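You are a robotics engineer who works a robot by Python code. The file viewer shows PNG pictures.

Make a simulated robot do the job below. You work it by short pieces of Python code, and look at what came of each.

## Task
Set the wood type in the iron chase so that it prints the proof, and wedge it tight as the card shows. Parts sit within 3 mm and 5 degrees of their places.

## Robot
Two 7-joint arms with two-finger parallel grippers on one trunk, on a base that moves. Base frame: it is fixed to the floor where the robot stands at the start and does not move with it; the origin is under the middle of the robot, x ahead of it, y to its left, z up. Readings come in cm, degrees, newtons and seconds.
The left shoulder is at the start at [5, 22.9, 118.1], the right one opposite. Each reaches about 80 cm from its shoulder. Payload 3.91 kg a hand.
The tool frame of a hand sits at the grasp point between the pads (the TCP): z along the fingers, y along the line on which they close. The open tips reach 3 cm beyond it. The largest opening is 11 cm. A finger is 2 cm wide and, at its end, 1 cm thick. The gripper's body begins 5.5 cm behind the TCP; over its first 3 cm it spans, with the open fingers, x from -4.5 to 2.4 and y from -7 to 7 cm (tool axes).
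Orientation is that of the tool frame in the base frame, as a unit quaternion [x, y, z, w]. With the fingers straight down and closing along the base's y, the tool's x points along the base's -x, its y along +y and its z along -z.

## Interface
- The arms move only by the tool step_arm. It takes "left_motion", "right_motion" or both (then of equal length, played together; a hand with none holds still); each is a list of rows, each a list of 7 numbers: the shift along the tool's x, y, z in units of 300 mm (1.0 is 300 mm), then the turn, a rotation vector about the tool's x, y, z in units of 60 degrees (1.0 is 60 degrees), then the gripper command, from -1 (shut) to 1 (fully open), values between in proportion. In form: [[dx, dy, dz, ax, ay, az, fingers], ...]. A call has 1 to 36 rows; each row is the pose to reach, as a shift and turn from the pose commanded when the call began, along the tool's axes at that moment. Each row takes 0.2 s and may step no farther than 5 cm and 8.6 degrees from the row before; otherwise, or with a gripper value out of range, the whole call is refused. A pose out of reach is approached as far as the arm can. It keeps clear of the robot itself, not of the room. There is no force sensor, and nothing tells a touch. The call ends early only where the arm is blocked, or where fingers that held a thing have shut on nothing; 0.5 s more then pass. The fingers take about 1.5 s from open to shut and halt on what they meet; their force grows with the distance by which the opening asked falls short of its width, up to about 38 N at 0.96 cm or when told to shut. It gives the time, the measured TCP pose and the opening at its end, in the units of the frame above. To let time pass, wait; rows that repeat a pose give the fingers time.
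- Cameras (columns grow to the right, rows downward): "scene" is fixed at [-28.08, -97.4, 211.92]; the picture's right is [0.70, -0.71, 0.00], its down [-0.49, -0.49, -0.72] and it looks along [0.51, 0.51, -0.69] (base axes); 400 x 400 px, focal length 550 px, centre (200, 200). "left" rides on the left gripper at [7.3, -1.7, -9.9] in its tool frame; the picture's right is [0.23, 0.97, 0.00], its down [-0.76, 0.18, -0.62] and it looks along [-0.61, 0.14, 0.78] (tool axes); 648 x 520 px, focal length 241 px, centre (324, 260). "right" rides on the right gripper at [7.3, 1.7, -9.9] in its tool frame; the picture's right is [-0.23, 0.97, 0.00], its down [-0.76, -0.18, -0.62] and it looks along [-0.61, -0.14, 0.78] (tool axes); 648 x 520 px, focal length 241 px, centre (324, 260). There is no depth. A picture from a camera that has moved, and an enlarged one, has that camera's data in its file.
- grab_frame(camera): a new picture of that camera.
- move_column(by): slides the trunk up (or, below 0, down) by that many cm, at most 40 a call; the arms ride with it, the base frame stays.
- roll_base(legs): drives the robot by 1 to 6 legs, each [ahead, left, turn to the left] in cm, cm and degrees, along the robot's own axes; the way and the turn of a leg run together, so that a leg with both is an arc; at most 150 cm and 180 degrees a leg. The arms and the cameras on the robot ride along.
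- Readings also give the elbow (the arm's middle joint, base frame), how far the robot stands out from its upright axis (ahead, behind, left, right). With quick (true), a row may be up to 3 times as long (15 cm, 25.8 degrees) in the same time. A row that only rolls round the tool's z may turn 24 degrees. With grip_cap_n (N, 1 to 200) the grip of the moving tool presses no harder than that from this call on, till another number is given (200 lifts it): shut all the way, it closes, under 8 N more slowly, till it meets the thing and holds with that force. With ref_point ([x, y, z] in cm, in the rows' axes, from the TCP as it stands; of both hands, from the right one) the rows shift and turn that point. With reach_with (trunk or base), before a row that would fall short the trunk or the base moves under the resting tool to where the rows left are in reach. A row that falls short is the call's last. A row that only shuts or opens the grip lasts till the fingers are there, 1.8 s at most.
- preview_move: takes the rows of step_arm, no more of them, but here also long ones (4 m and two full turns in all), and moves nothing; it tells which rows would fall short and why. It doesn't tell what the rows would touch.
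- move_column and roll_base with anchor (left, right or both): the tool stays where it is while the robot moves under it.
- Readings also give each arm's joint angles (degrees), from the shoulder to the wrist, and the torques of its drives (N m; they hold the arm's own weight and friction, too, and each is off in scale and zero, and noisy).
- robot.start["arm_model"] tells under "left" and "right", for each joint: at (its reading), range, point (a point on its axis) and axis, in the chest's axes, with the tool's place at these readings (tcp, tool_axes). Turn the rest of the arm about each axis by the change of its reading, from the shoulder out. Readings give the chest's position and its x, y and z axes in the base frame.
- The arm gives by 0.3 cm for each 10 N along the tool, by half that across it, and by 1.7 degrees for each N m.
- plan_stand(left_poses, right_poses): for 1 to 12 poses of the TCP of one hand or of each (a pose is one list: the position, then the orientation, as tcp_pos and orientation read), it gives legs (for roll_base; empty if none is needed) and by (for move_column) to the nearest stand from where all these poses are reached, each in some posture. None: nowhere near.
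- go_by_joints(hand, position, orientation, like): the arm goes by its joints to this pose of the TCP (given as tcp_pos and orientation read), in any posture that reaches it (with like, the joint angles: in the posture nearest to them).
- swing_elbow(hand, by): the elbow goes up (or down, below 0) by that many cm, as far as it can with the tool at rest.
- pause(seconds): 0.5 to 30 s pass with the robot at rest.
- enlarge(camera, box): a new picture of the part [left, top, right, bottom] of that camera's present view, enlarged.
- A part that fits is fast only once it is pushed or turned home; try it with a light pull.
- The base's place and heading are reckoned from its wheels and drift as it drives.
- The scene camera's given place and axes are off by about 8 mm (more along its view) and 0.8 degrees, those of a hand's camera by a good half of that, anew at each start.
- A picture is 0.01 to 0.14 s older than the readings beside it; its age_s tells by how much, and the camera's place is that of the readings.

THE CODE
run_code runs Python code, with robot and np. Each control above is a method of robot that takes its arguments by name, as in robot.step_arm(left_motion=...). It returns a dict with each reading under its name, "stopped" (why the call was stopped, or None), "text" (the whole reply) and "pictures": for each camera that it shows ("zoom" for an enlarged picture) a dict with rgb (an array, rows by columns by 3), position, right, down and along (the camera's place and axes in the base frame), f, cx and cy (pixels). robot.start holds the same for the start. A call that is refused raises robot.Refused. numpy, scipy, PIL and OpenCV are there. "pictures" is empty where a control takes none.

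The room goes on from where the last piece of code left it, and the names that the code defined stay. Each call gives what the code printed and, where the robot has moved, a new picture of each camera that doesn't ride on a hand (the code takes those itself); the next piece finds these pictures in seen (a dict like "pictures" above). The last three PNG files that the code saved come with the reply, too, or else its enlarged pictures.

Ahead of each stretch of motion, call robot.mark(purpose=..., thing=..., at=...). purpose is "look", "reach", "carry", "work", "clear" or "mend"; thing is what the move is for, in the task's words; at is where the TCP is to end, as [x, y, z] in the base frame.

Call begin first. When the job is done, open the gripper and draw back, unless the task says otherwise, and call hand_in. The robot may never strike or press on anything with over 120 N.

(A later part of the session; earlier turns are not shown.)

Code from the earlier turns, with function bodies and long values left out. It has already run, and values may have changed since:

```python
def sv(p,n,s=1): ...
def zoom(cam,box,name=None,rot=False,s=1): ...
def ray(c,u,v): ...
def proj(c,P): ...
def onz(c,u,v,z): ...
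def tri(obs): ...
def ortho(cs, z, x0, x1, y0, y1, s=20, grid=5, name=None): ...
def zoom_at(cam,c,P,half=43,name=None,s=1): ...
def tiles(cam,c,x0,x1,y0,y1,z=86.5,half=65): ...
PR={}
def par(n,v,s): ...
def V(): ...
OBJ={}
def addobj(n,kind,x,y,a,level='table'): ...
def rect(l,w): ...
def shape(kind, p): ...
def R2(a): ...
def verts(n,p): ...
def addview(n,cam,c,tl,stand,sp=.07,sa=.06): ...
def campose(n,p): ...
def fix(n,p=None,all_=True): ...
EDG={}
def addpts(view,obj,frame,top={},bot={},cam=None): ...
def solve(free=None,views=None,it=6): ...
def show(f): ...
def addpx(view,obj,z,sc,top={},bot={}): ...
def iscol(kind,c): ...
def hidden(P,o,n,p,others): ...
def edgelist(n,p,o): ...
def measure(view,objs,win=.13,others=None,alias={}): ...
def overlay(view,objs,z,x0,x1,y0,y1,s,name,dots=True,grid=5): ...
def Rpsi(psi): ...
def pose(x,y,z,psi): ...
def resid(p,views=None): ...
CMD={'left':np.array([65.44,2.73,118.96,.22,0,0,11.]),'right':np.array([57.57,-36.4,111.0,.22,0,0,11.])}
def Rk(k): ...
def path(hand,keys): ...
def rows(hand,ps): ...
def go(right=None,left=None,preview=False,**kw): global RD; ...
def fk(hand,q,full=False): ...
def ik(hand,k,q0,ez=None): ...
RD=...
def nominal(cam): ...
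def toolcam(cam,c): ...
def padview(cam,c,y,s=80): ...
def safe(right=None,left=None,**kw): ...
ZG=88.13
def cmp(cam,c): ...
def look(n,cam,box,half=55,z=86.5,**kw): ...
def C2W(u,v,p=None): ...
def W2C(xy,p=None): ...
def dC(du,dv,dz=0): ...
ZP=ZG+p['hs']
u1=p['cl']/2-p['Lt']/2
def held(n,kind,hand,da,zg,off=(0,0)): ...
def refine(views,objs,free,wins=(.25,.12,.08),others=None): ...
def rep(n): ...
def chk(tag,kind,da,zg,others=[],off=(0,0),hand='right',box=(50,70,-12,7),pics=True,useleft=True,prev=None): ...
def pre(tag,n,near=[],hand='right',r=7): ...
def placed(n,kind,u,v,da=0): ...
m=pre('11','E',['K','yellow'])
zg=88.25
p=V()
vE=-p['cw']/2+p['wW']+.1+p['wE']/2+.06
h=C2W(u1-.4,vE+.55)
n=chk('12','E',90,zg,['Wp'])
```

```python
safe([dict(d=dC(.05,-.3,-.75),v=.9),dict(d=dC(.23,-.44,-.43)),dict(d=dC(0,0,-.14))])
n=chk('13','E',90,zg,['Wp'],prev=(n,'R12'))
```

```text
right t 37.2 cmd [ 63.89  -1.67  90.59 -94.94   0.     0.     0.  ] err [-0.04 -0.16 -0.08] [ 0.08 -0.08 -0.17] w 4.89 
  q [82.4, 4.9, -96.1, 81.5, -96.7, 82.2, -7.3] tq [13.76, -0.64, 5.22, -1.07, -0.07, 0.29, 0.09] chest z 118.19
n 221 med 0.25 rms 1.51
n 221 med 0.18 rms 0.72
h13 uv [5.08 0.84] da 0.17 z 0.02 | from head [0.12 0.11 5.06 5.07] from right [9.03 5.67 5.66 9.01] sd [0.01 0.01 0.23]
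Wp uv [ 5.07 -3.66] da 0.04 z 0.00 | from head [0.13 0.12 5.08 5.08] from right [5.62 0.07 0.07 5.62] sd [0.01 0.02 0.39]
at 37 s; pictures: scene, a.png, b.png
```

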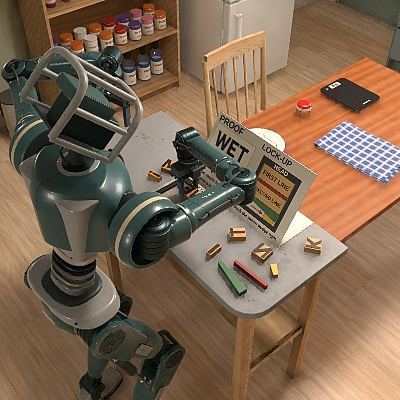

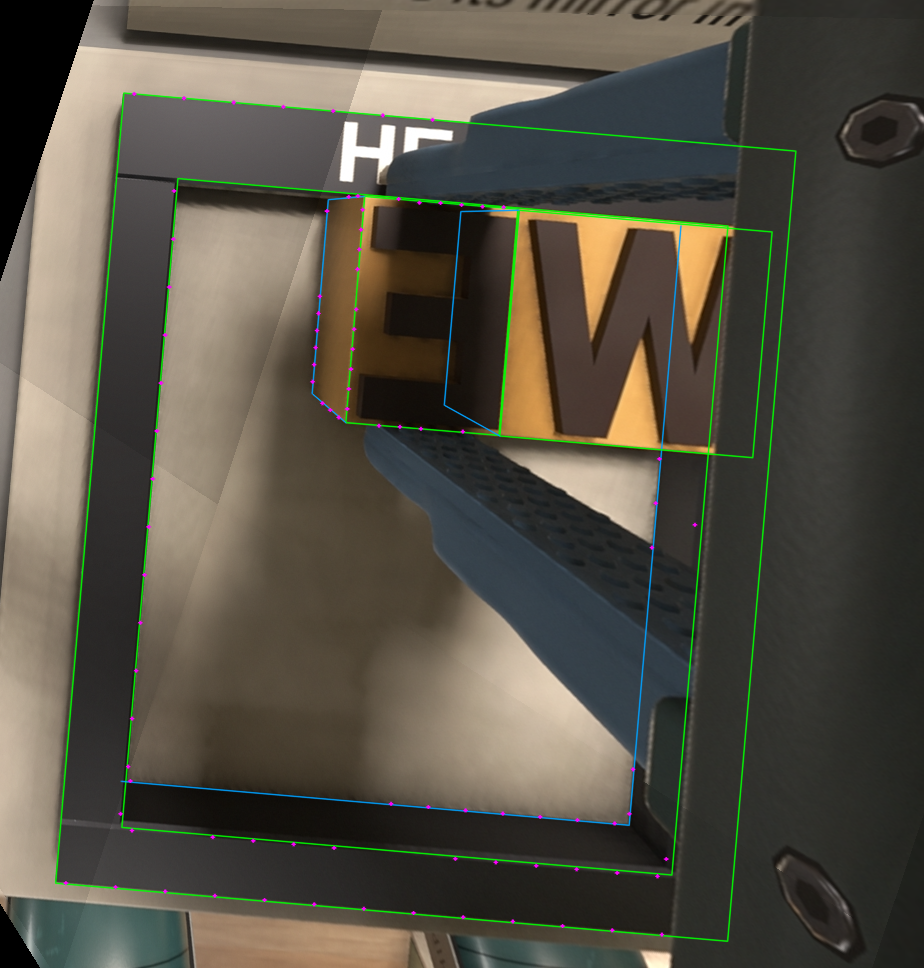

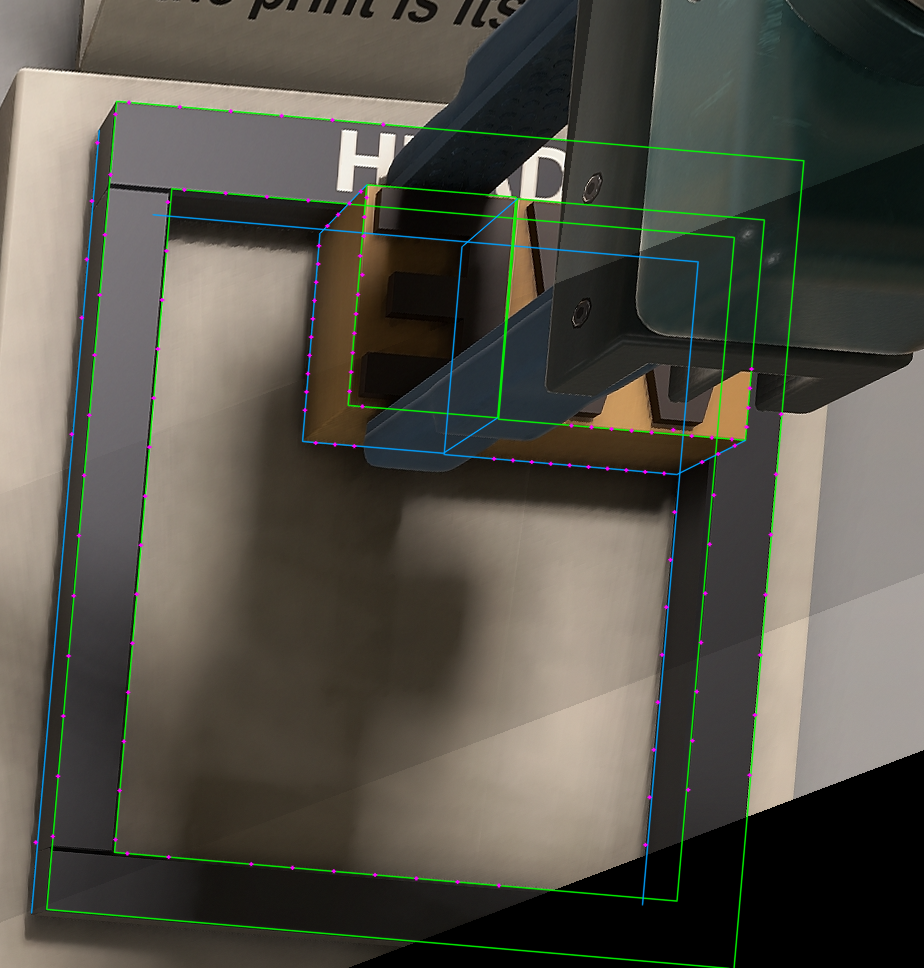

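```python
p=V()
robot.mark(purpose='clear',thing='wood type E',at=list(CMD['right'][:2])+[93.5])
go([dict(w=5.8),dict(z=93.5,v=1.7)])
robot.mark(purpose='reach',thing='wood type T',at=[p['T.x'],p['T.y'],ZG])
safe([dict(p=[p['T.x']-1,p['T.y']+1.5,92.5],psi=p['T.a']-90-8,w=6.3,arc=1),dict(p=[p['T.x'],p['T.y'],90.4],psi=p['T.a']-90,n=2)])
m=pre('14','T',['N','I'])
placed('Ep','E',5.08,.84)
SET=['Wp','Ep']
def survey(tag,objs=None,name='b.png'):
    objs=objs or SET
    look('L'+tag,'left',(50,70,-12,7),half=45,z=87);refine(['L'+tag],['chase']+objs,objs,wins=(.15,.08));overlay('L'+tag,['chase']+objs,88,49,71,-13,8,44,name,grid=0)
survey('14')
```

```text
right t 38.5 cmd [ 63.89  -1.67  93.5  -94.94   0.     0.     5.8 ] err [-0.05  0.04  0.08] [ 0.08 -0.08 -0.17] w 5.78 
  q [85.0, 5.3, -94.2, 82.8, -94.5, 84.8, -6.7] tq [14.47, -1.1, 5.88, -0.81, 0.01, -0.04, 0.02] chest z 118.18
right t 42.7 cmd [ 62.7  -24.75  90.4   47.41   0.     0.     6.3 ] err [ 0.16 -0.05  0.03] [-0.06 -0.15  0.13] w 6.11 
  q [85.3, 45.1, -100.6, 107.5, -97.7, 77.7, -163.7] tq [11.83, 0.56, 5.34, -0.22, -0.15, -0.12, 0.11] chest z 118.15
n 106 med 0.28 rms 2.47
n 111 med 0.2 rms 0.76
n 110 med 0.17 rms 0.63
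moved by [ 0.01  0.   -0.16] n 46
cam fit-cmd [ 0.2  -0.04 -0.08]
n 185 med 0.22 rms 1.04
n 186 med 0.21 rms 0.68
Wp uv [ 5.08 -3.67] da -0.14 z 0.00 | from head [0.11 0.13 5.08 5.07] from right [5.61 0.05 0.07 5.62] sd [0.01 0.01 0.24]
Ep uv [5.12 0.83] da -0.32 z 0.00 | from head [0.07 0.09 5.04 5.02] from right [9.   5.64 5.67 9.02] sd [0.01 0.01 0.29]
at 43 s; pictures: scene, a.png, b.png
```

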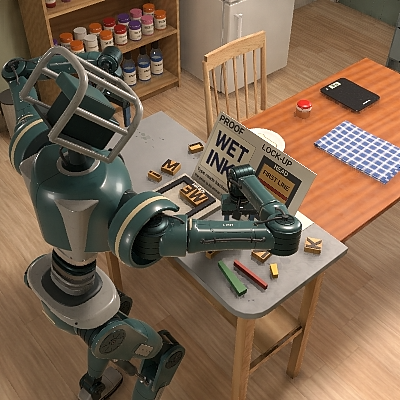

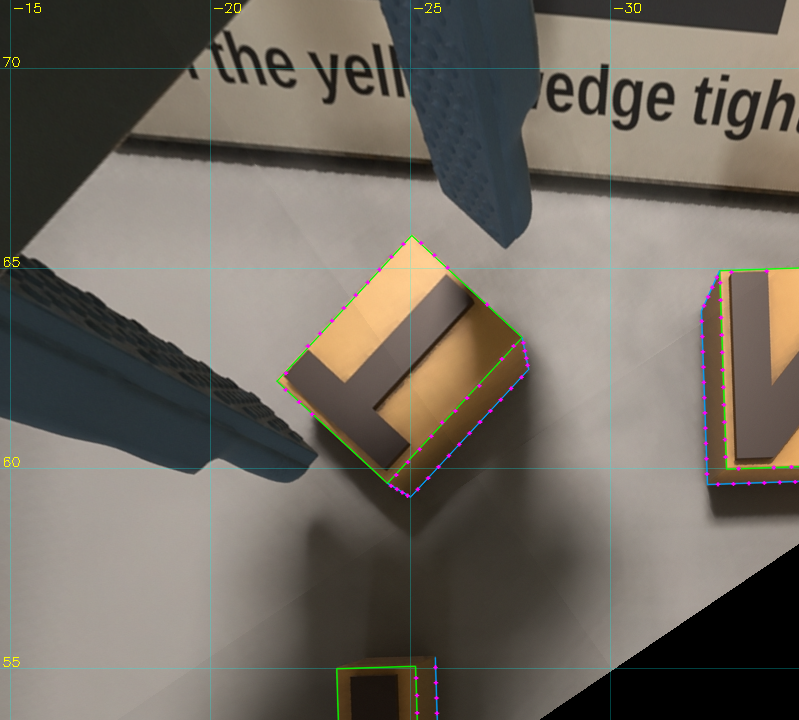

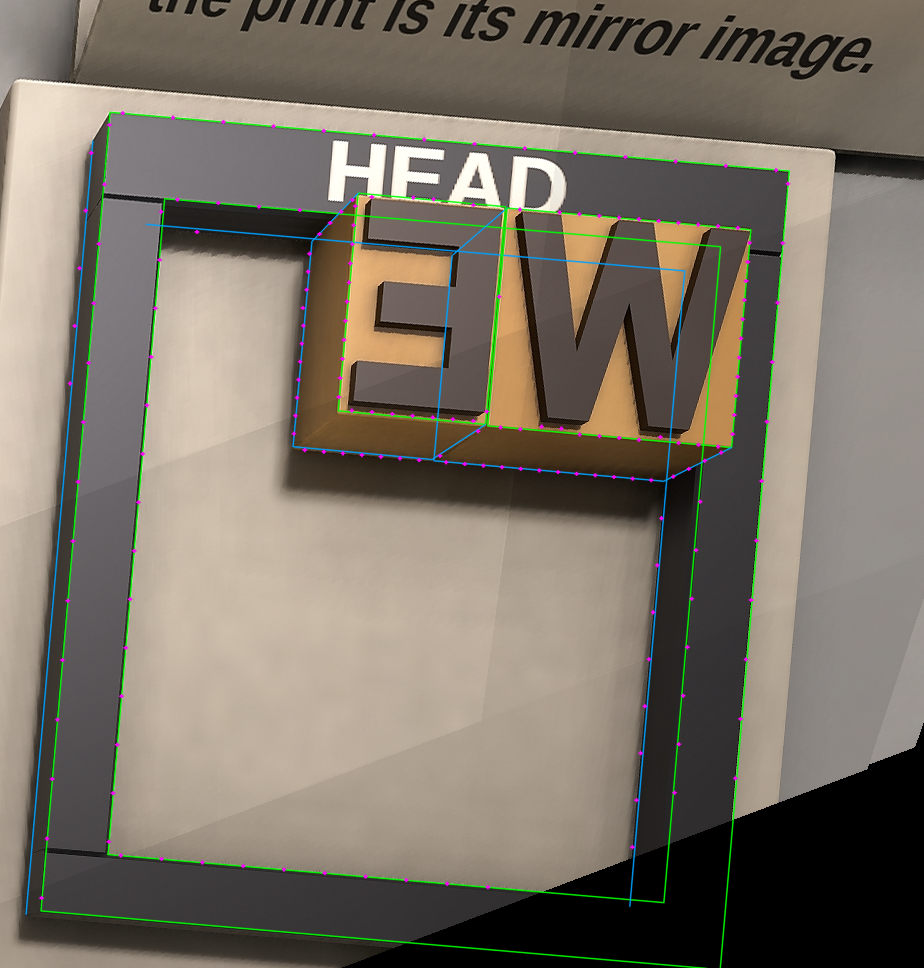

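```python
def down_and_grip(x,y,z,wexp,hand='right',**kw):
    safe(**{hand:[dict(p=[x,y,z],v=1.0,**kw)]})
    assert abs(RD[hand+'_tcp_pos'][2]-z)<.35,'blocked'
    go(**{hand:[dict(w=0)]},grip_cap_n=22)
    assert abs(RD[hand+'_width']-wexp)<.3,'width'
p=V();zg=88.2
down_and_grip(p[m+'.x']-.17,p[m+'.y']+.03,zg,4.95)
vT=4.51
robot.mark(purpose='carry',thing='wood type T',at=list(C2W(u1-.1,vT))+[ZP])
h=C2W(u1-.35,vT+.35)
safe([dict(d=[-.8,0,5.3],v=2),dict(p=[*h,94],psi=p['chase.a']-90,arc=.8),dict(z=zg+p['hs']+1.65,v=1.2)])
n=chk('15','T',90,zg,['Ep'])
```

```text
right t 43.6 cmd [ 62.54 -24.71  88.2   47.41   0.     0.     6.3 ] err [ 0.23  0.   -0.05] [-0.06 -0.15 -0.12] w 6.11 
  q [84.2, 44.1, -103.2, 106.5, -99.4, 74.8, -163.0] tq [11.84, 0.05, 5.35, 0.02, -0.13, -0.09, 0.1] chest z 118.26
right t 44.8 cmd [ 62.54 -24.71  88.2   47.41   0.     0.     0.  ] err [ 0.22  0.03 -0.08] [-0.06 -0.15 -0.12] w 4.88 
  q [84.2, 44.2, -103.2, 106.7, -99.5, 74.8, -162.9] tq [12.28, 0.03, 5.38, -0.4, -0.03, -0.03, 0.09] chest z 118.27
right t 49.8 cmd [ 64.02   2.5   92.01 -94.94   0.     0.     0.  ] err [0.14 0.09 0.02] [-0.01 -0.16  0.16] w 4.88 
  q [84.2, -2.9, -95.7, 73.5, -94.2, 83.0, -7.9] tq [14.21, -0.26, 5.59, -0.57, -0.1, -0.15, 0.06] chest z 118.03
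n 219 med 0.78 rms 3.79
n 211 med 0.43 rms 1.29
n 215 med 0.36 rms 0.71
h15 uv [4.9  5.11] da 0.25 z 1.64 | from head [0.3  0.28 5.24 5.26] from right [13.51  9.75  9.73 13.48] sd [0.01 0.01 0.19]
Ep uv [5.14 0.79] da 0.55 z 0.00 | from head [0.08 0.04 5.   5.03] from right [9.   5.64 5.59 8.95] sd [0.01 0.02 0.43]
at 50 s; pictures: scene, a.png, b.png
```

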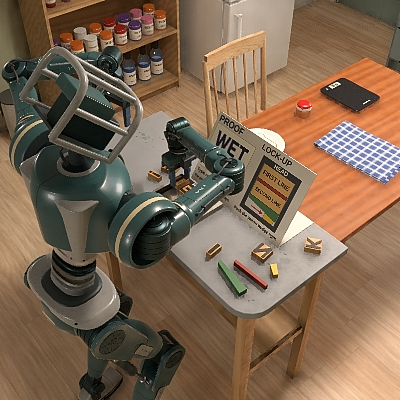

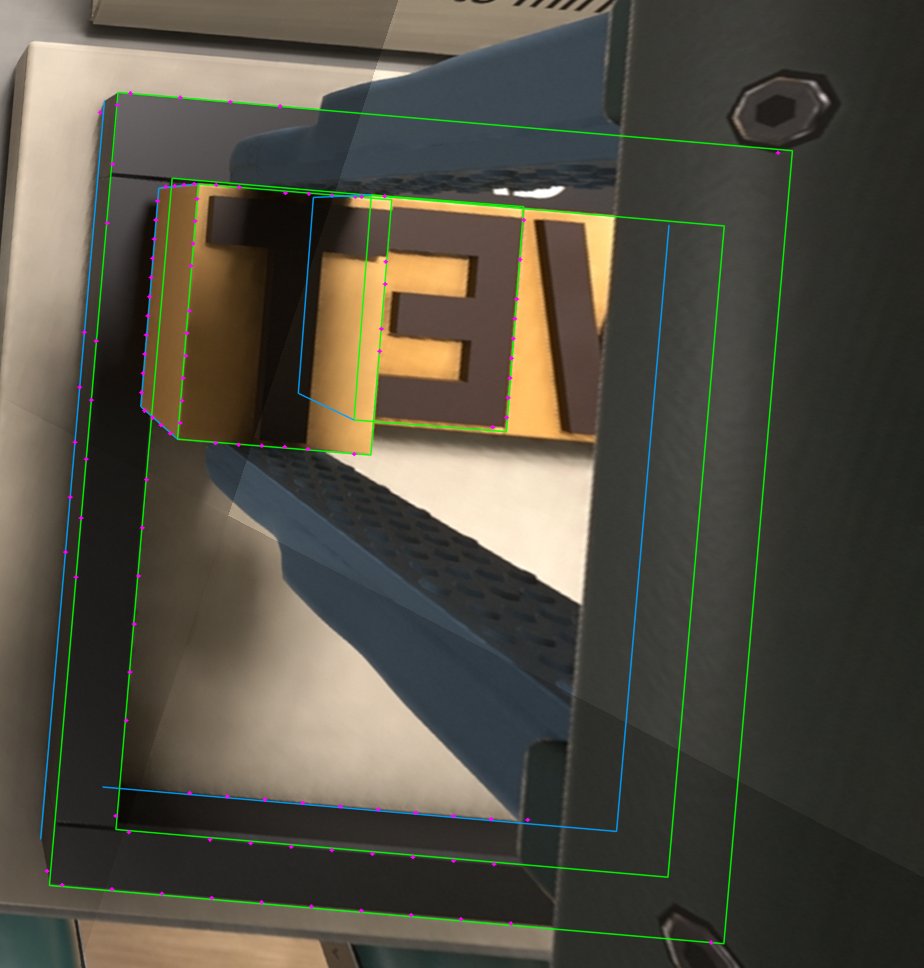

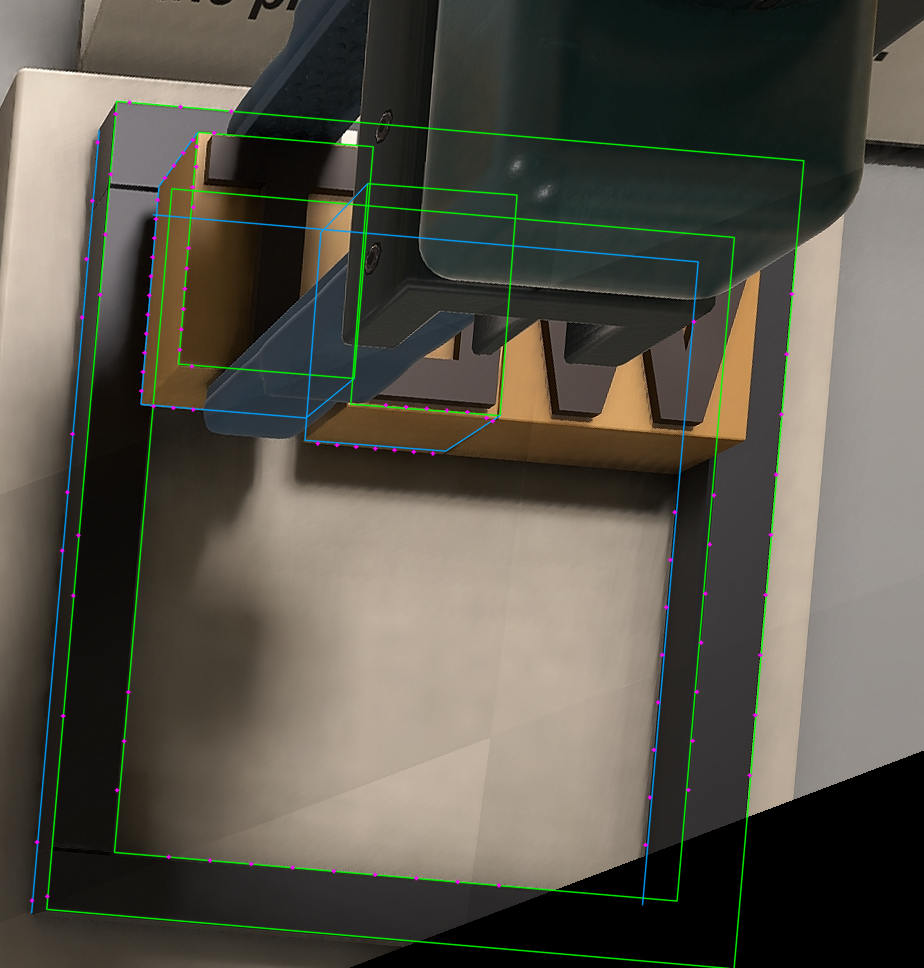

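```python
def edges(n):
    p=V();q=W2C(verts(n,p)[0]);return p['cl']/2-q[:,0],q[:,1]+p['cw']/2,verts(n,p)[1,0,2]-p['zt']-p['hs']
safe([dict(d=dC(.05,-.7,-.27),psi=CMD['right'][3]-.2,n=2)])
n=chk('16','T',90,zg,[],prev=(n,'R15'))
fh,fr,zb=edges(n)
if fr.max()<12.92 and fh.min()>.12:
    safe([dict(d=dC(0,0,-.7),v=.4),dict(d=dC(fh.min()-.1,.03,-zb+.7),v=.4)])
    n=chk('17','T',90,zg,[],prev=(n,'R16'))
```

```text
right t 50.5 cmd [ 64.01   1.8   91.74 -95.14   0.     0.     0.  ] err [-0.02  0.    0.01] [ 0.32 -0.18  0.2 ] w 4.88 
  q [84.0, -1.5, -96.0, 75.2, -94.5, 82.5, -7.6] tq [13.49, 0.03, 5.14, -0.43, -0.17, 0.25, 0.09] chest z 118.03
n 198 med 0.36 rms 2.2
n 204 med 0.32 rms 0.76
h16 uv [4.93 4.42] da 0.26 z 1.42 | from head [0.28 0.26 5.22 5.23] from right [12.81  9.06  9.04 12.79] sd [0.01 0.01 0.19]
right t 51.5 cmd [ 64.17   1.82  90.33 -95.14   0.     0.     0.  ] err [ 0.15 -0.04  0.15] [0.01 0.16 0.11] w 4.88 
  q [82.7, -2.0, -96.8, 73.6, -95.0, 81.7, -8.4] tq [13.54, -0.19, 4.37, -0.91, -0.26, 0.44, 0.04] chest z 118.03
n 166 med 0.39 rms 2.15
n 174 med 0.48 rms 0.69
h17 uv [5.07 4.41] da 0.40 z 0.08 | from head [0.14 0.12 5.08 5.1 ] from right [12.81  9.05  9.02 12.77] sd [0.01 0.01 0.2 ]
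at 52 s; pictures: scene, a.png, b.png
```

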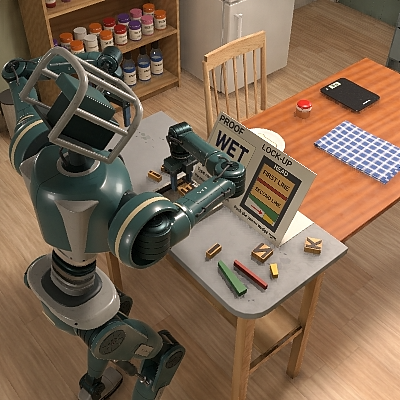

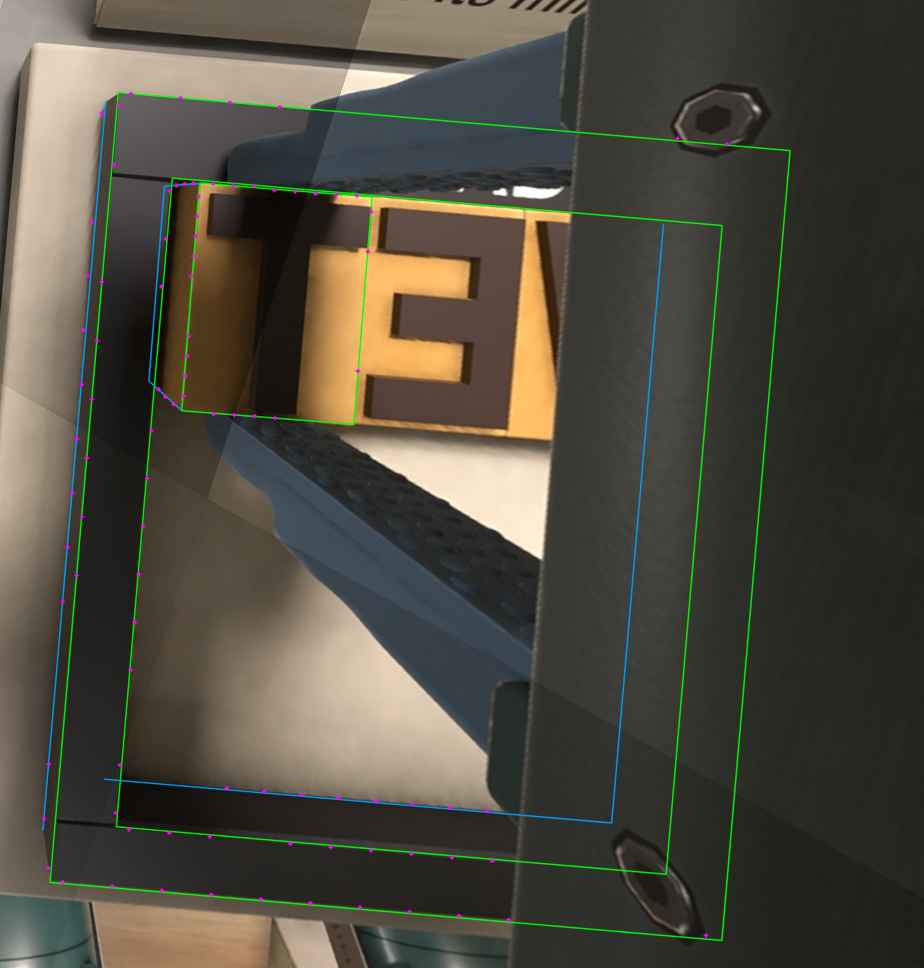

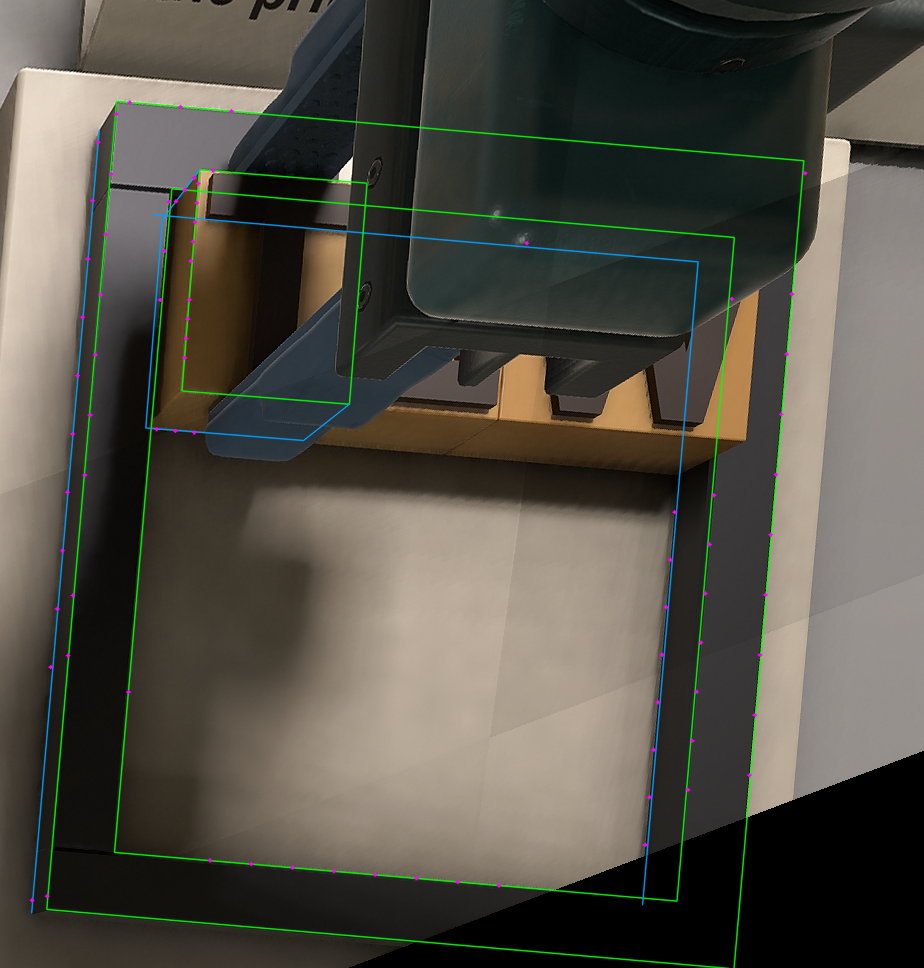

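```python
p=V()
robot.mark(purpose='clear',thing='wood type T',at=list(CMD['right'][:2])+[93.5])
go([dict(w=5.8),dict(z=93.5,v=1.7)])
robot.mark(purpose='reach',thing='red strip',at=[p['red.x'],p['red.y'],87.4])
safe([dict(p=[p['red.x']+1,p['red.y']+4,92.5],psi=p['red.a']-90,w=2.6,arc=1,v=4),dict(p=[p['red.x'],p['red.y'],90.2],n=2)])
m=pre('18','red',['green','I'],r=9)
placed('Tp','T',5.07,4.41);SET.append('Tp')
survey('18')
```

```text
right t 52.7 cmd [ 64.17   1.82  93.5  -95.14   0.     0.     5.8 ] err [ 0.11 -0.01  0.06] [0.08 0.08 0.2 ] w 5.83 
  q [85.6, -1.5, -94.7, 75.2, -93.0, 84.4, -7.7] tq [13.84, -0.58, 5.36, -0.92, 0.0, 0.0, 0.09] chest z 118.03
right t 55.6 cmd [ 53.69 -37.97  90.2  -91.63   0.     0.     2.6 ] err [-0.15 -0.14  0.06] [ 0.16 -0.   -0.15] w 2.62 
  q [83.9, 76.9, -102.3, 126.0, -102.0, 76.1, -37.4] tq [7.8, 0.98, 4.66, 0.18, -0.14, 0.0, 0.12] chest z 118.23
n 63 med 0.17 rms 1.21
n 64 med 0.17 rms 0.25
n 64 med 0.18 rms 0.25
moved by [-0.04  0.   -0.07] n 16
cam fit-cmd [-0.01 -0.01 -0.02]
n 180 med 0.22 rms 0.88
n 190 med 0.25 rms 0.73
Wp uv [ 5.07 -3.67] da -0.14 z 0.00 | from head [0.12 0.13 5.09 5.07] from right [5.6  0.05 0.06 5.61] sd [0.01 0.01 0.24]
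Ep uv [5.14 0.77] da -0.12 z 0.00 | from head [0.05 0.06 5.01 5.01] from right [8.95 5.6  5.61 8.96] sd [0.01 0.02 0.49]
Tp uv [5.06 4.44] da -0.06 z 0.00 | from head [0.14 0.14 5.1  5.1 ] from right [12.82  9.07  9.07 12.82] sd [0.01 0.01 0.24]
at 56 s; pictures: scene, a.png, b.png
```

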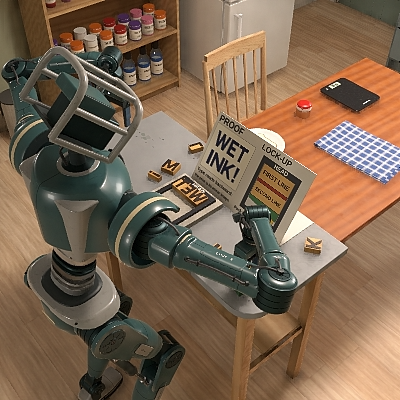

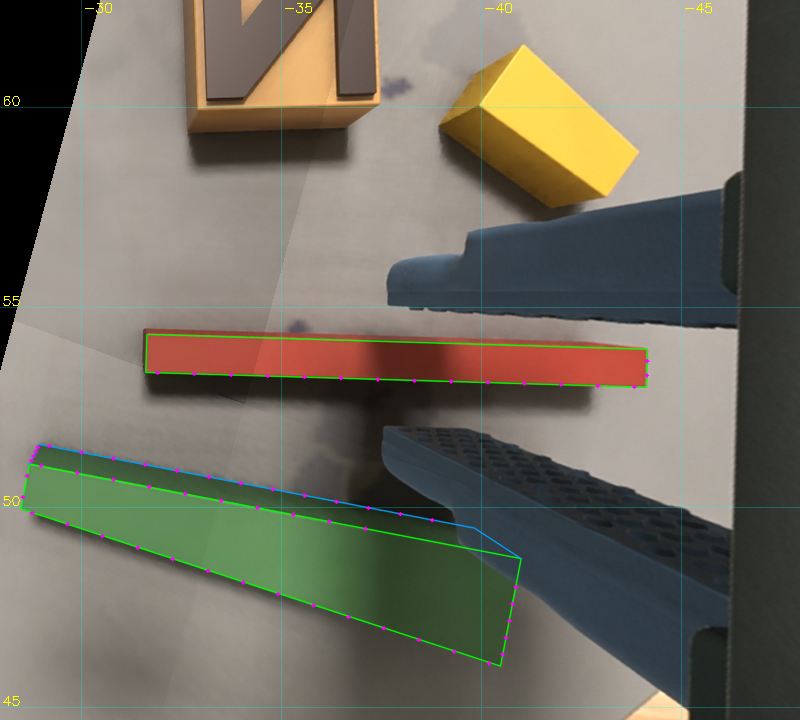

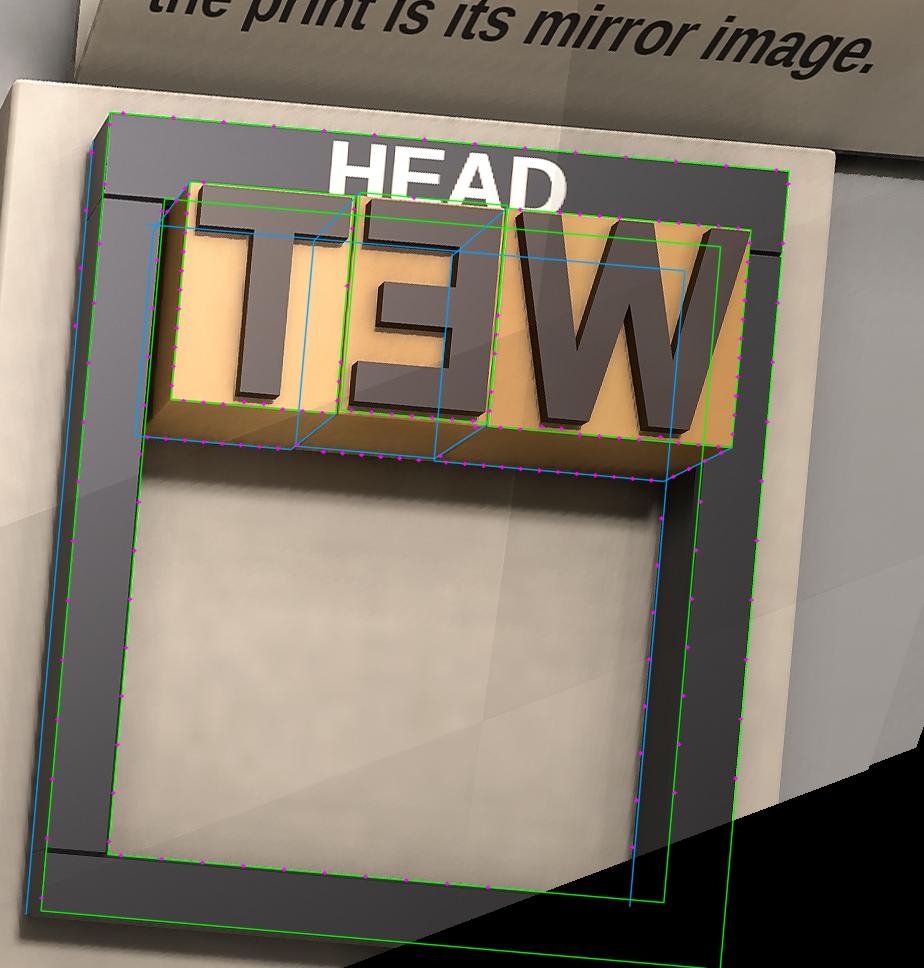

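```python
p=V();zg=87.35
down_and_grip(p[m+'.x']+.02,p[m+'.y']+.02,zg,.95)
robot.mark(purpose='carry',thing='red strip',at=list(C2W(.43,0))+[zg+p['hs']])
h=C2W(.35,0)
safe([dict(d=[0,1,4.8],v=2),dict(p=[*h,92.6],psi=p['chase.a']-90,arc=1),dict(z=zg+p['hs']+1.6,v=1.0)])
n=chk('19','red',90,zg,[])
```

```text
right t 56.5 cmd [ 53.67 -37.95  87.35 -91.63   0.     0.     2.6 ] err [0.04 0.13 0.05] [ 0.08  0.08 -0.15] w 2.62 
  q [80.1, 74.8, -104.0, 124.0, -105.8, 72.1, -36.1] tq [7.1, 1.49, 4.34, 0.46, -0.1, -0.14, 0.12] chest z 118.23
right t 57.9 cmd [ 53.67 -37.95  87.35 -91.63   0.     0.     0.  ] err [0.01 0.14 0.03] [ 0.08  0.08 -0.15] w 0.9 
  q [80.1, 74.9, -104.0, 124.0, -105.9, 72.1, -36.1] tq [7.73, 1.27, 4.62, 0.26, -0.03, -0.07, 0.07] chest z 118.23
right t 61.5 cmd [ 59.12  -1.95  91.11 -94.94   0.     0.     0.  ] err [ 0.1   0.18 -0.06] [-0.15  0.33 -0.  ] w 0.9 
  q [83.9, 6.7, -97.8, 92.5, -96.3, 82.0, 1.6] tq [13.68, -0.17, 5.88, -0.18, -0.13, -0.15, 0.12] chest z 118.0
n 198 med 0.41 rms 1.47
n 190 med 0.39 rms 0.91
n 178 med 0.34 rms 0.76
h19 uv [ 0.37 -0.03] da 0.20 z 1.59 | from head [6.85 6.81 7.77 7.81] from right [12.81  0.15  0.14 12.8 ] sd [0.01 0.02 0.14]
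at 61 s; pictures: scene, a.png, b.png
```

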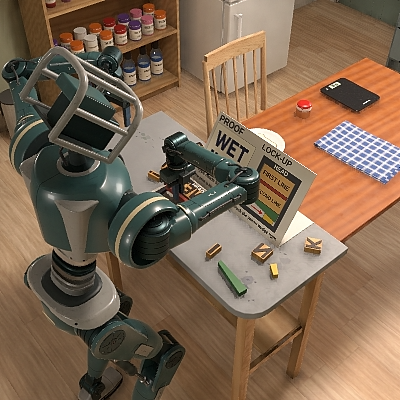

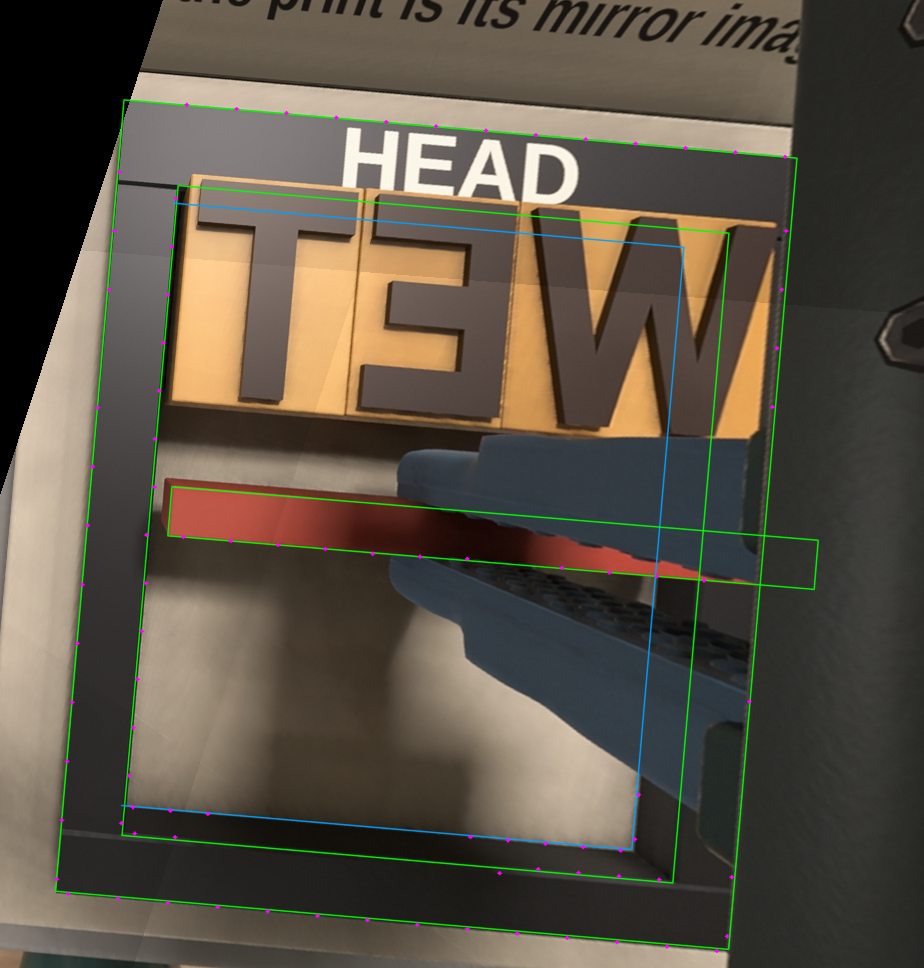

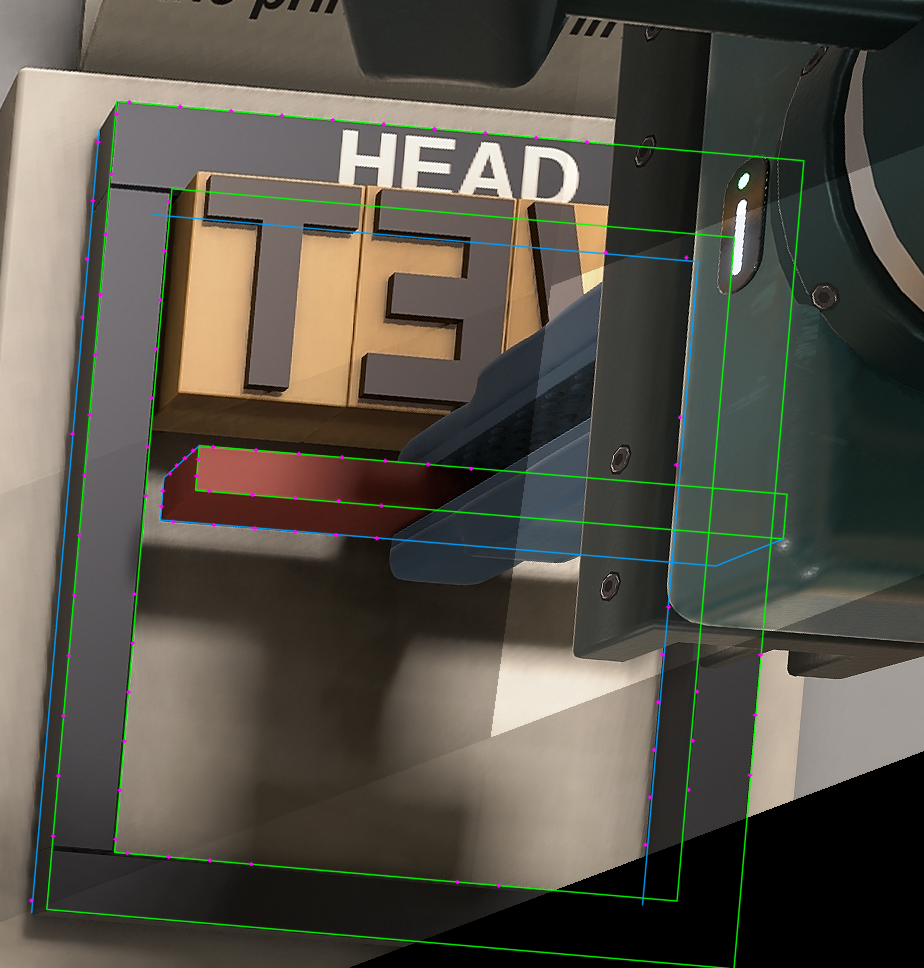

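```python
safe([dict(d=dC(0,.01,-1.6),v=.45)])
n=chk('20','red',90,zg,[],prev=(n,'R19'),pics=False)
fh,fr,zb=edges(n)
assert zb<.15
z0=CMD['right'][2]
robot.mark(purpose='work',thing='red strip',at=list(CMD['right'][:3]+dC(-.5,0,0)))
go([dict(w=1.6),dict(d=[0,0,2.1],v=1.1),dict(d=dC(-2.75,0,0),v=1.4,arc=.2),dict(n=1),dict(d=[0,0,-2.15],v=1.1),dict(d=dC(2.05,0,0),v=.55)])
def both(tag,objs,free=None,wins=(.25,.12,.08)):
    look('R'+tag,'right',(50,70,-12,7),half=90,z=87);look('L'+tag,'left',(50,70,-12,7),half=50,z=87)
    refine(['R'+tag,'L'+tag],['chase']+objs,free or objs,wins=wins)
    overlay('R'+tag,['chase']+objs,87.9,49,71,-13,8,44,'a.png',grid=0);overlay('L'+tag,['chase']+objs,87.9,49,71,-13,8,44,'b.png',grid=0)
placed('redp','red',V()['cl']/2-5.7,0);SET.append('redp')
both('21',SET)
```

```text
right t 62.5 cmd [ 59.12  -1.94  89.51 -94.94   0.     0.     0.  ] err [0.08 0.05 0.01] [ 0.01  0.16 -0.  ] w 0.9 
  q [82.4, 6.6, -99.0, 91.9, -97.8, 80.6, 1.6] tq [12.97, -0.15, 5.33, -0.41, -0.08, -0.11, 0.05] chest z 118.01
n 174 med 0.34 rms 1.64
n 165 med 0.23 rms 0.78
h20 uv [ 0.31 -0.11] da 0.27 z -0.00 | from head [6.92 6.86 7.82 7.88] from right [12.73  0.07  0.07 12.73] sd [0.01 0.02 0.14]
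right t 65.6 cmd [ 58.42  -1.88  89.46 -94.94   0.     0.     1.6 ] err [ 0.17 -0.04 -0.  ] [-0.07  0.25 -0.  ] w 1.6 
  q [82.3, 6.8, -99.1, 93.3, -98.1, 80.7, 2.7] tq [13.41, -0.42, 5.61, -0.63, -0.07, -0.14, 0.01] chest z 118.0
n 209 med 0.57 rms 2.58
n 196 med 0.42 rms 1.11
n 201 med 0.44 rms 1.01
Wp uv [ 5.08 -3.63] da 0.03 z 0.00 | from head [0.12 0.12 5.07 5.08] from right [5.65 0.1  0.1  5.65] sd [0.26 2.99 0.48]
Ep uv [5.12 0.84] da -1.85 z 0.00 | from head [0.02 0.13 5.08 4.97] from right [8.94 5.59 5.75 9.1 ] sd [0.3  2.99 0.7 ]
Tp uv [5.08 4.42] da -0.03 z 0.00 | from head [0.12 0.12 5.08 5.08] from right [12.8   9.05  9.05 12.81] sd [0.01 0.01 0.23]
redp uv [ 2.09 -0.11] da 0.39 z 0.00 | from head [5.15 5.07 6.03 6.11] from right [12.73  0.07  0.06 12.72] sd [0.02 0.02 0.2 ]
at 66 s; pictures: scene, a.png, b.png
```

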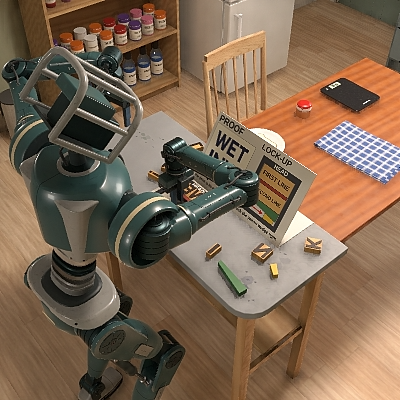

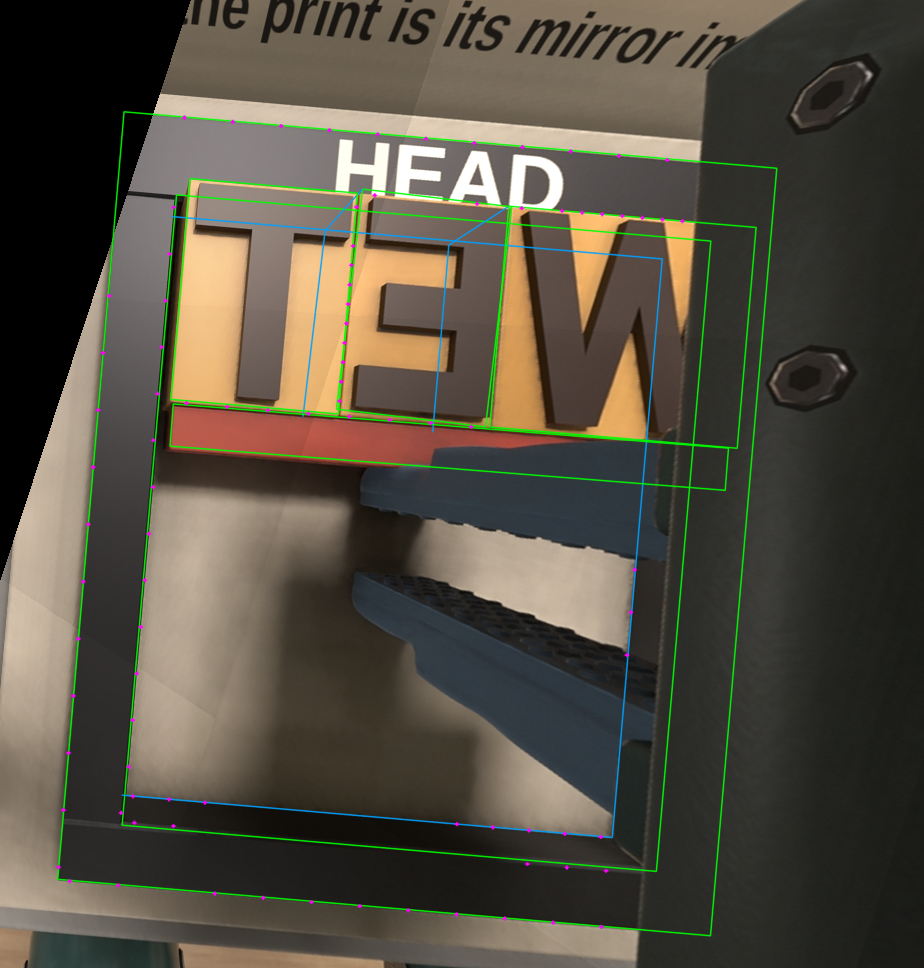

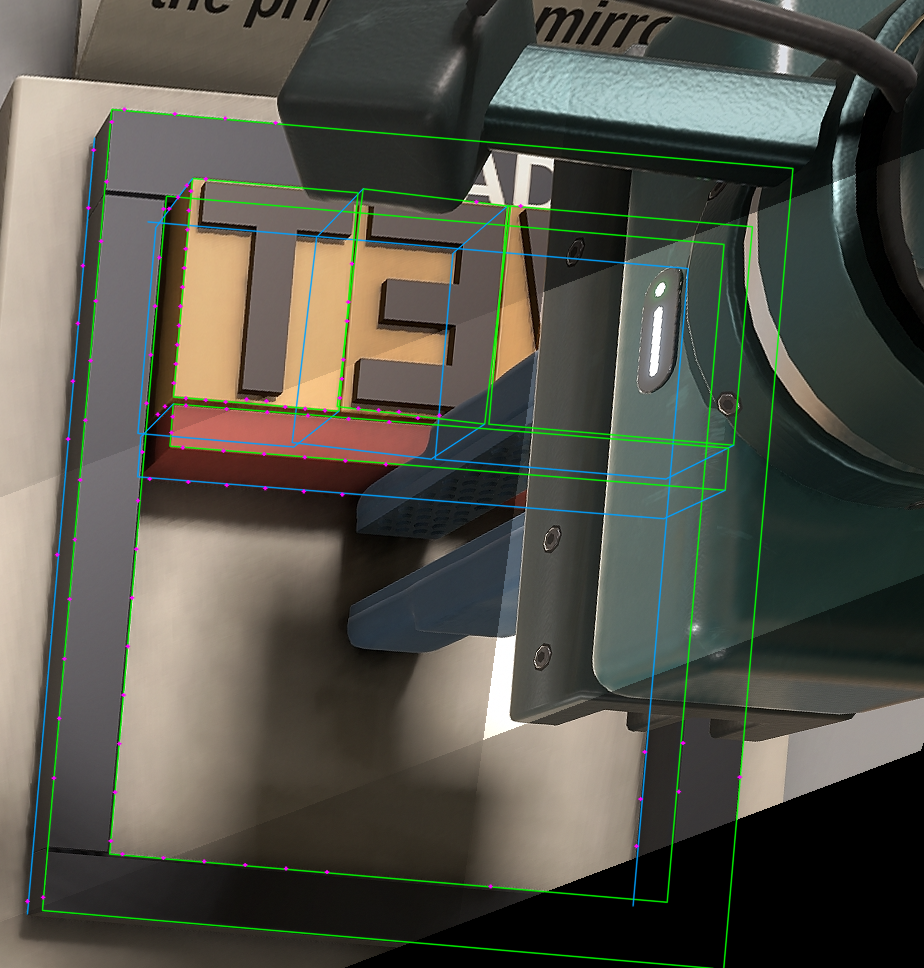

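```python
p=V()
for k,vv in zip('xya',list(C2W(5.1,.8))+[p['chase.a']]): PR['Ep.'+k][0]=vv
robot.mark(purpose='reach',thing='wood type I',at=[p['I.x'],p['I.y'],88.25])
safe([dict(d=dC(-.3,0,1.2)),dict(z=93.2,v=2.6),dict(p=[p['I.x']+.3,p['I.y']+1.5,92.5],psi=p['I.a']-8,w=3.3,arc=1),dict(p=[p['I.x'],p['I.y'],90.4],psi=p['I.a'],n=2)])
m=pre('22','I',['green'])
survey('22')
```

```text
right t 69.1 cmd [ 52.54 -24.24  90.4    1.8    0.     0.     3.3 ] err [ 0.13 -0.01  0.01] [-0.12  0.11  0.03] w 3.41 
  q [88.0, 51.2, -106.5, 129.7, -102.7, 77.1, -101.6] tq [9.75, 0.63, 4.66, 0.41, -0.11, -0.09, 0.12] chest z 117.91
n 52 med 0.07 rms 1.52
n 59 med 0.09 rms 0.65
n 60 med 0.09 rms 0.83
moved by [0.03 0.02 0.7 ] n 18
cam fit-cmd [ 0.1   0.04 -0.  ]
n 192 med 0.21 rms 1.23
n 190 med 0.17 rms 0.49
Wp uv [ 5.07 -3.67] da -0.00 z 0.00 | from head [0.13 0.13 5.08 5.08] from right [5.61 0.06 0.06 5.61] sd [0.01 0.02 0.26]
Ep uv [5.15 0.84] da 0.00 z 0.00 | from head [0.05 0.05 5.   5.  ] from right [9.02 5.67 5.67 9.02] sd [0.26 2.99 0.65]
Tp uv [5.04 4.44] da -0.16 z 0.00 | from head [0.15 0.16 5.12 5.1 ] from right [12.82  9.06  9.08 12.83] sd [0.01 0.01 0.31]
redp uv [ 2.05 -0.11] da 0.15 z 0.00 | from head [5.16 5.13 6.09 6.12] from right [12.72  0.06  0.06 12.72] sd [0.01 0.01 0.1 ]
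at 69 s; pictures: scene, a.png, b.png
```

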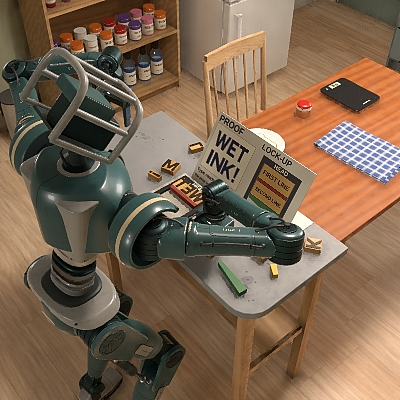

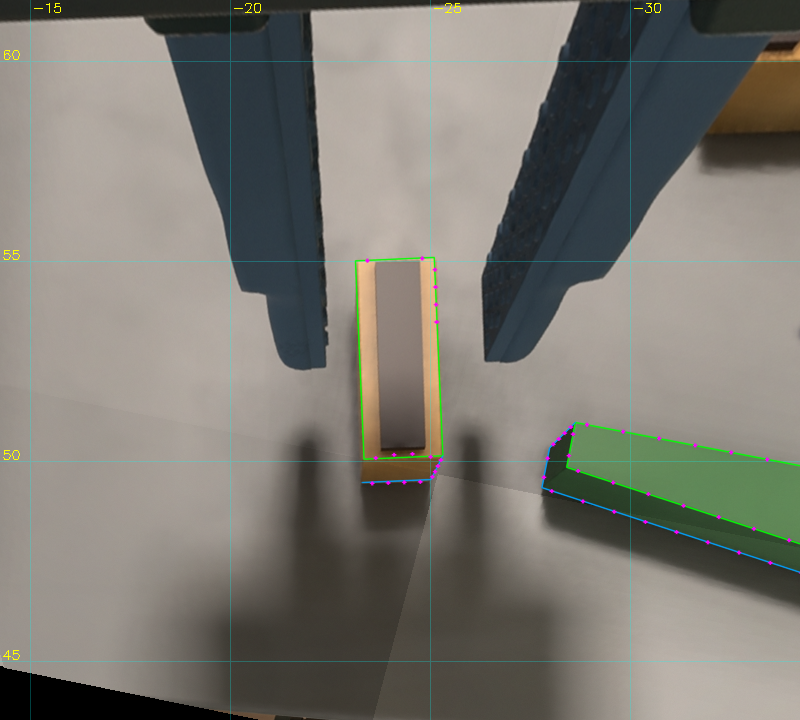

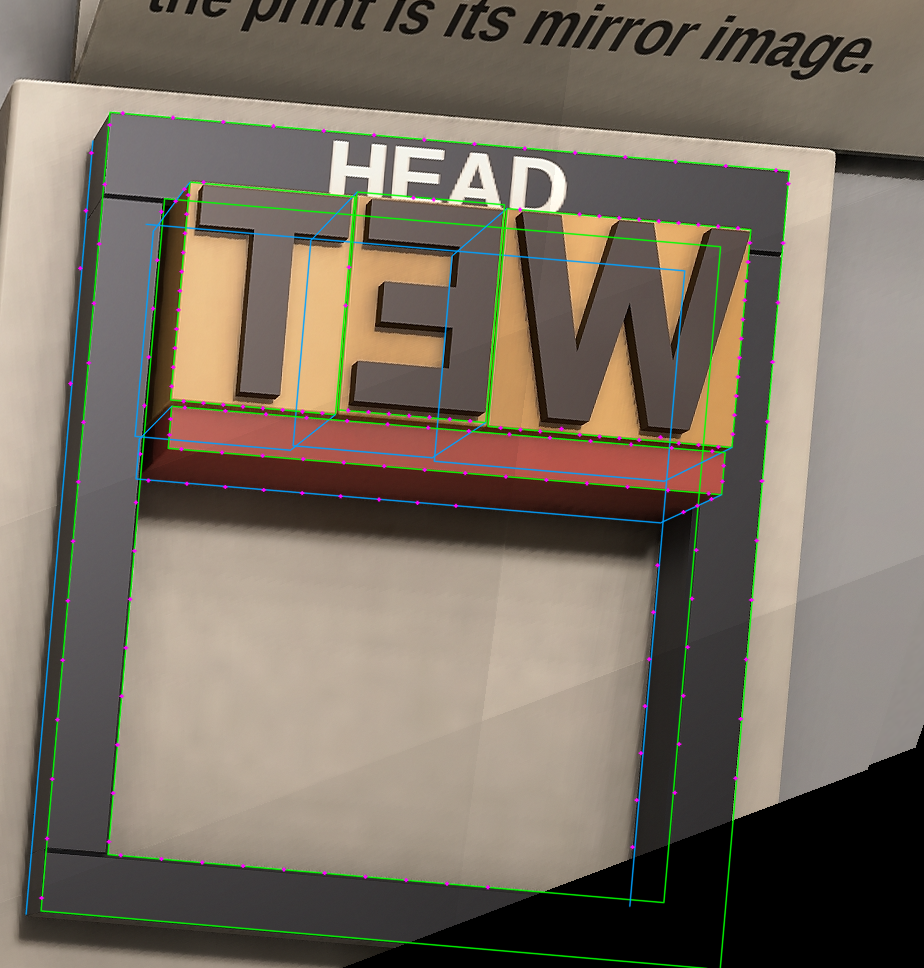

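```python
p=V();zg=88.22
down_and_grip(p['I.x']-.08,p['I.y']-.03,zg,1.95)
u2=p['cl']/2-6.13-p['Lt']/2;vI=-p['cw']/2+p['wI']/2+.06
robot.mark(purpose='carry',thing='wood type I',at=list(C2W(u2,vI))+[zg+p['hs']])
h=C2W(u2-.65,vI+.4)
safe([dict(d=[0,.5,4.6],v=2.3),dict(p=[*h,93.3],psi=p['chase.a'],arc=.8),dict(z=zg+p['hs']+1.5,v=.8)])
n=chk('23','I',0,zg,[])
```

```text
right t 70.1 cmd [ 52.46 -24.27  88.22   1.8    0.     0.     3.3 ] err [0.07 0.06 0.03] [-0.11 -0.   -0.08] w 3.41 
  q [85.1, 50.5, -108.1, 128.4, -106.5, 75.1, -101.0] tq [9.66, -0.07, 4.36, 0.59, -0.07, -0.06, 0.12] chest z 117.91
right t 71.3 cmd [ 52.46 -24.27  88.22   1.8    0.     0.     0.  ] err [0.05 0.07 0.03] [-0.11 -0.   -0.08] w 1.89 
  q [85.1, 50.5, -108.1, 128.5, -106.5, 75.1, -100.9] tq [9.87, 0.24, 4.36, 0.42, -0.03, -0.07, 0.07] chest z 117.91
right t 73.7 cmd [56.76 -6.83 91.88 -4.94  0.    0.    0.  ] err [0.09 0.18 0.05] [-0.11  0.   -0.1 ] w 1.89 
  q [87.6, 15.8, -100.9, 105.7, -95.5, 79.6, -84.2] tq [12.52, 0.42, 5.58, -0.29, -0.08, -0.09, 0.11] chest z 118.08
n 168 med 0.35 rms 3.12
n 165 med 0.3 rms 1.05
n 158 med 0.27 rms 0.9
h23 uv [-1.6  -4.85] da 0.71 z 1.47 | from head [ 6.81  6.78 11.74 11.76] from right [2.67 0.7  0.64 2.61] sd [0.01 0.02 0.24]
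at 74 s; pictures: scene, a.png, b.png
```

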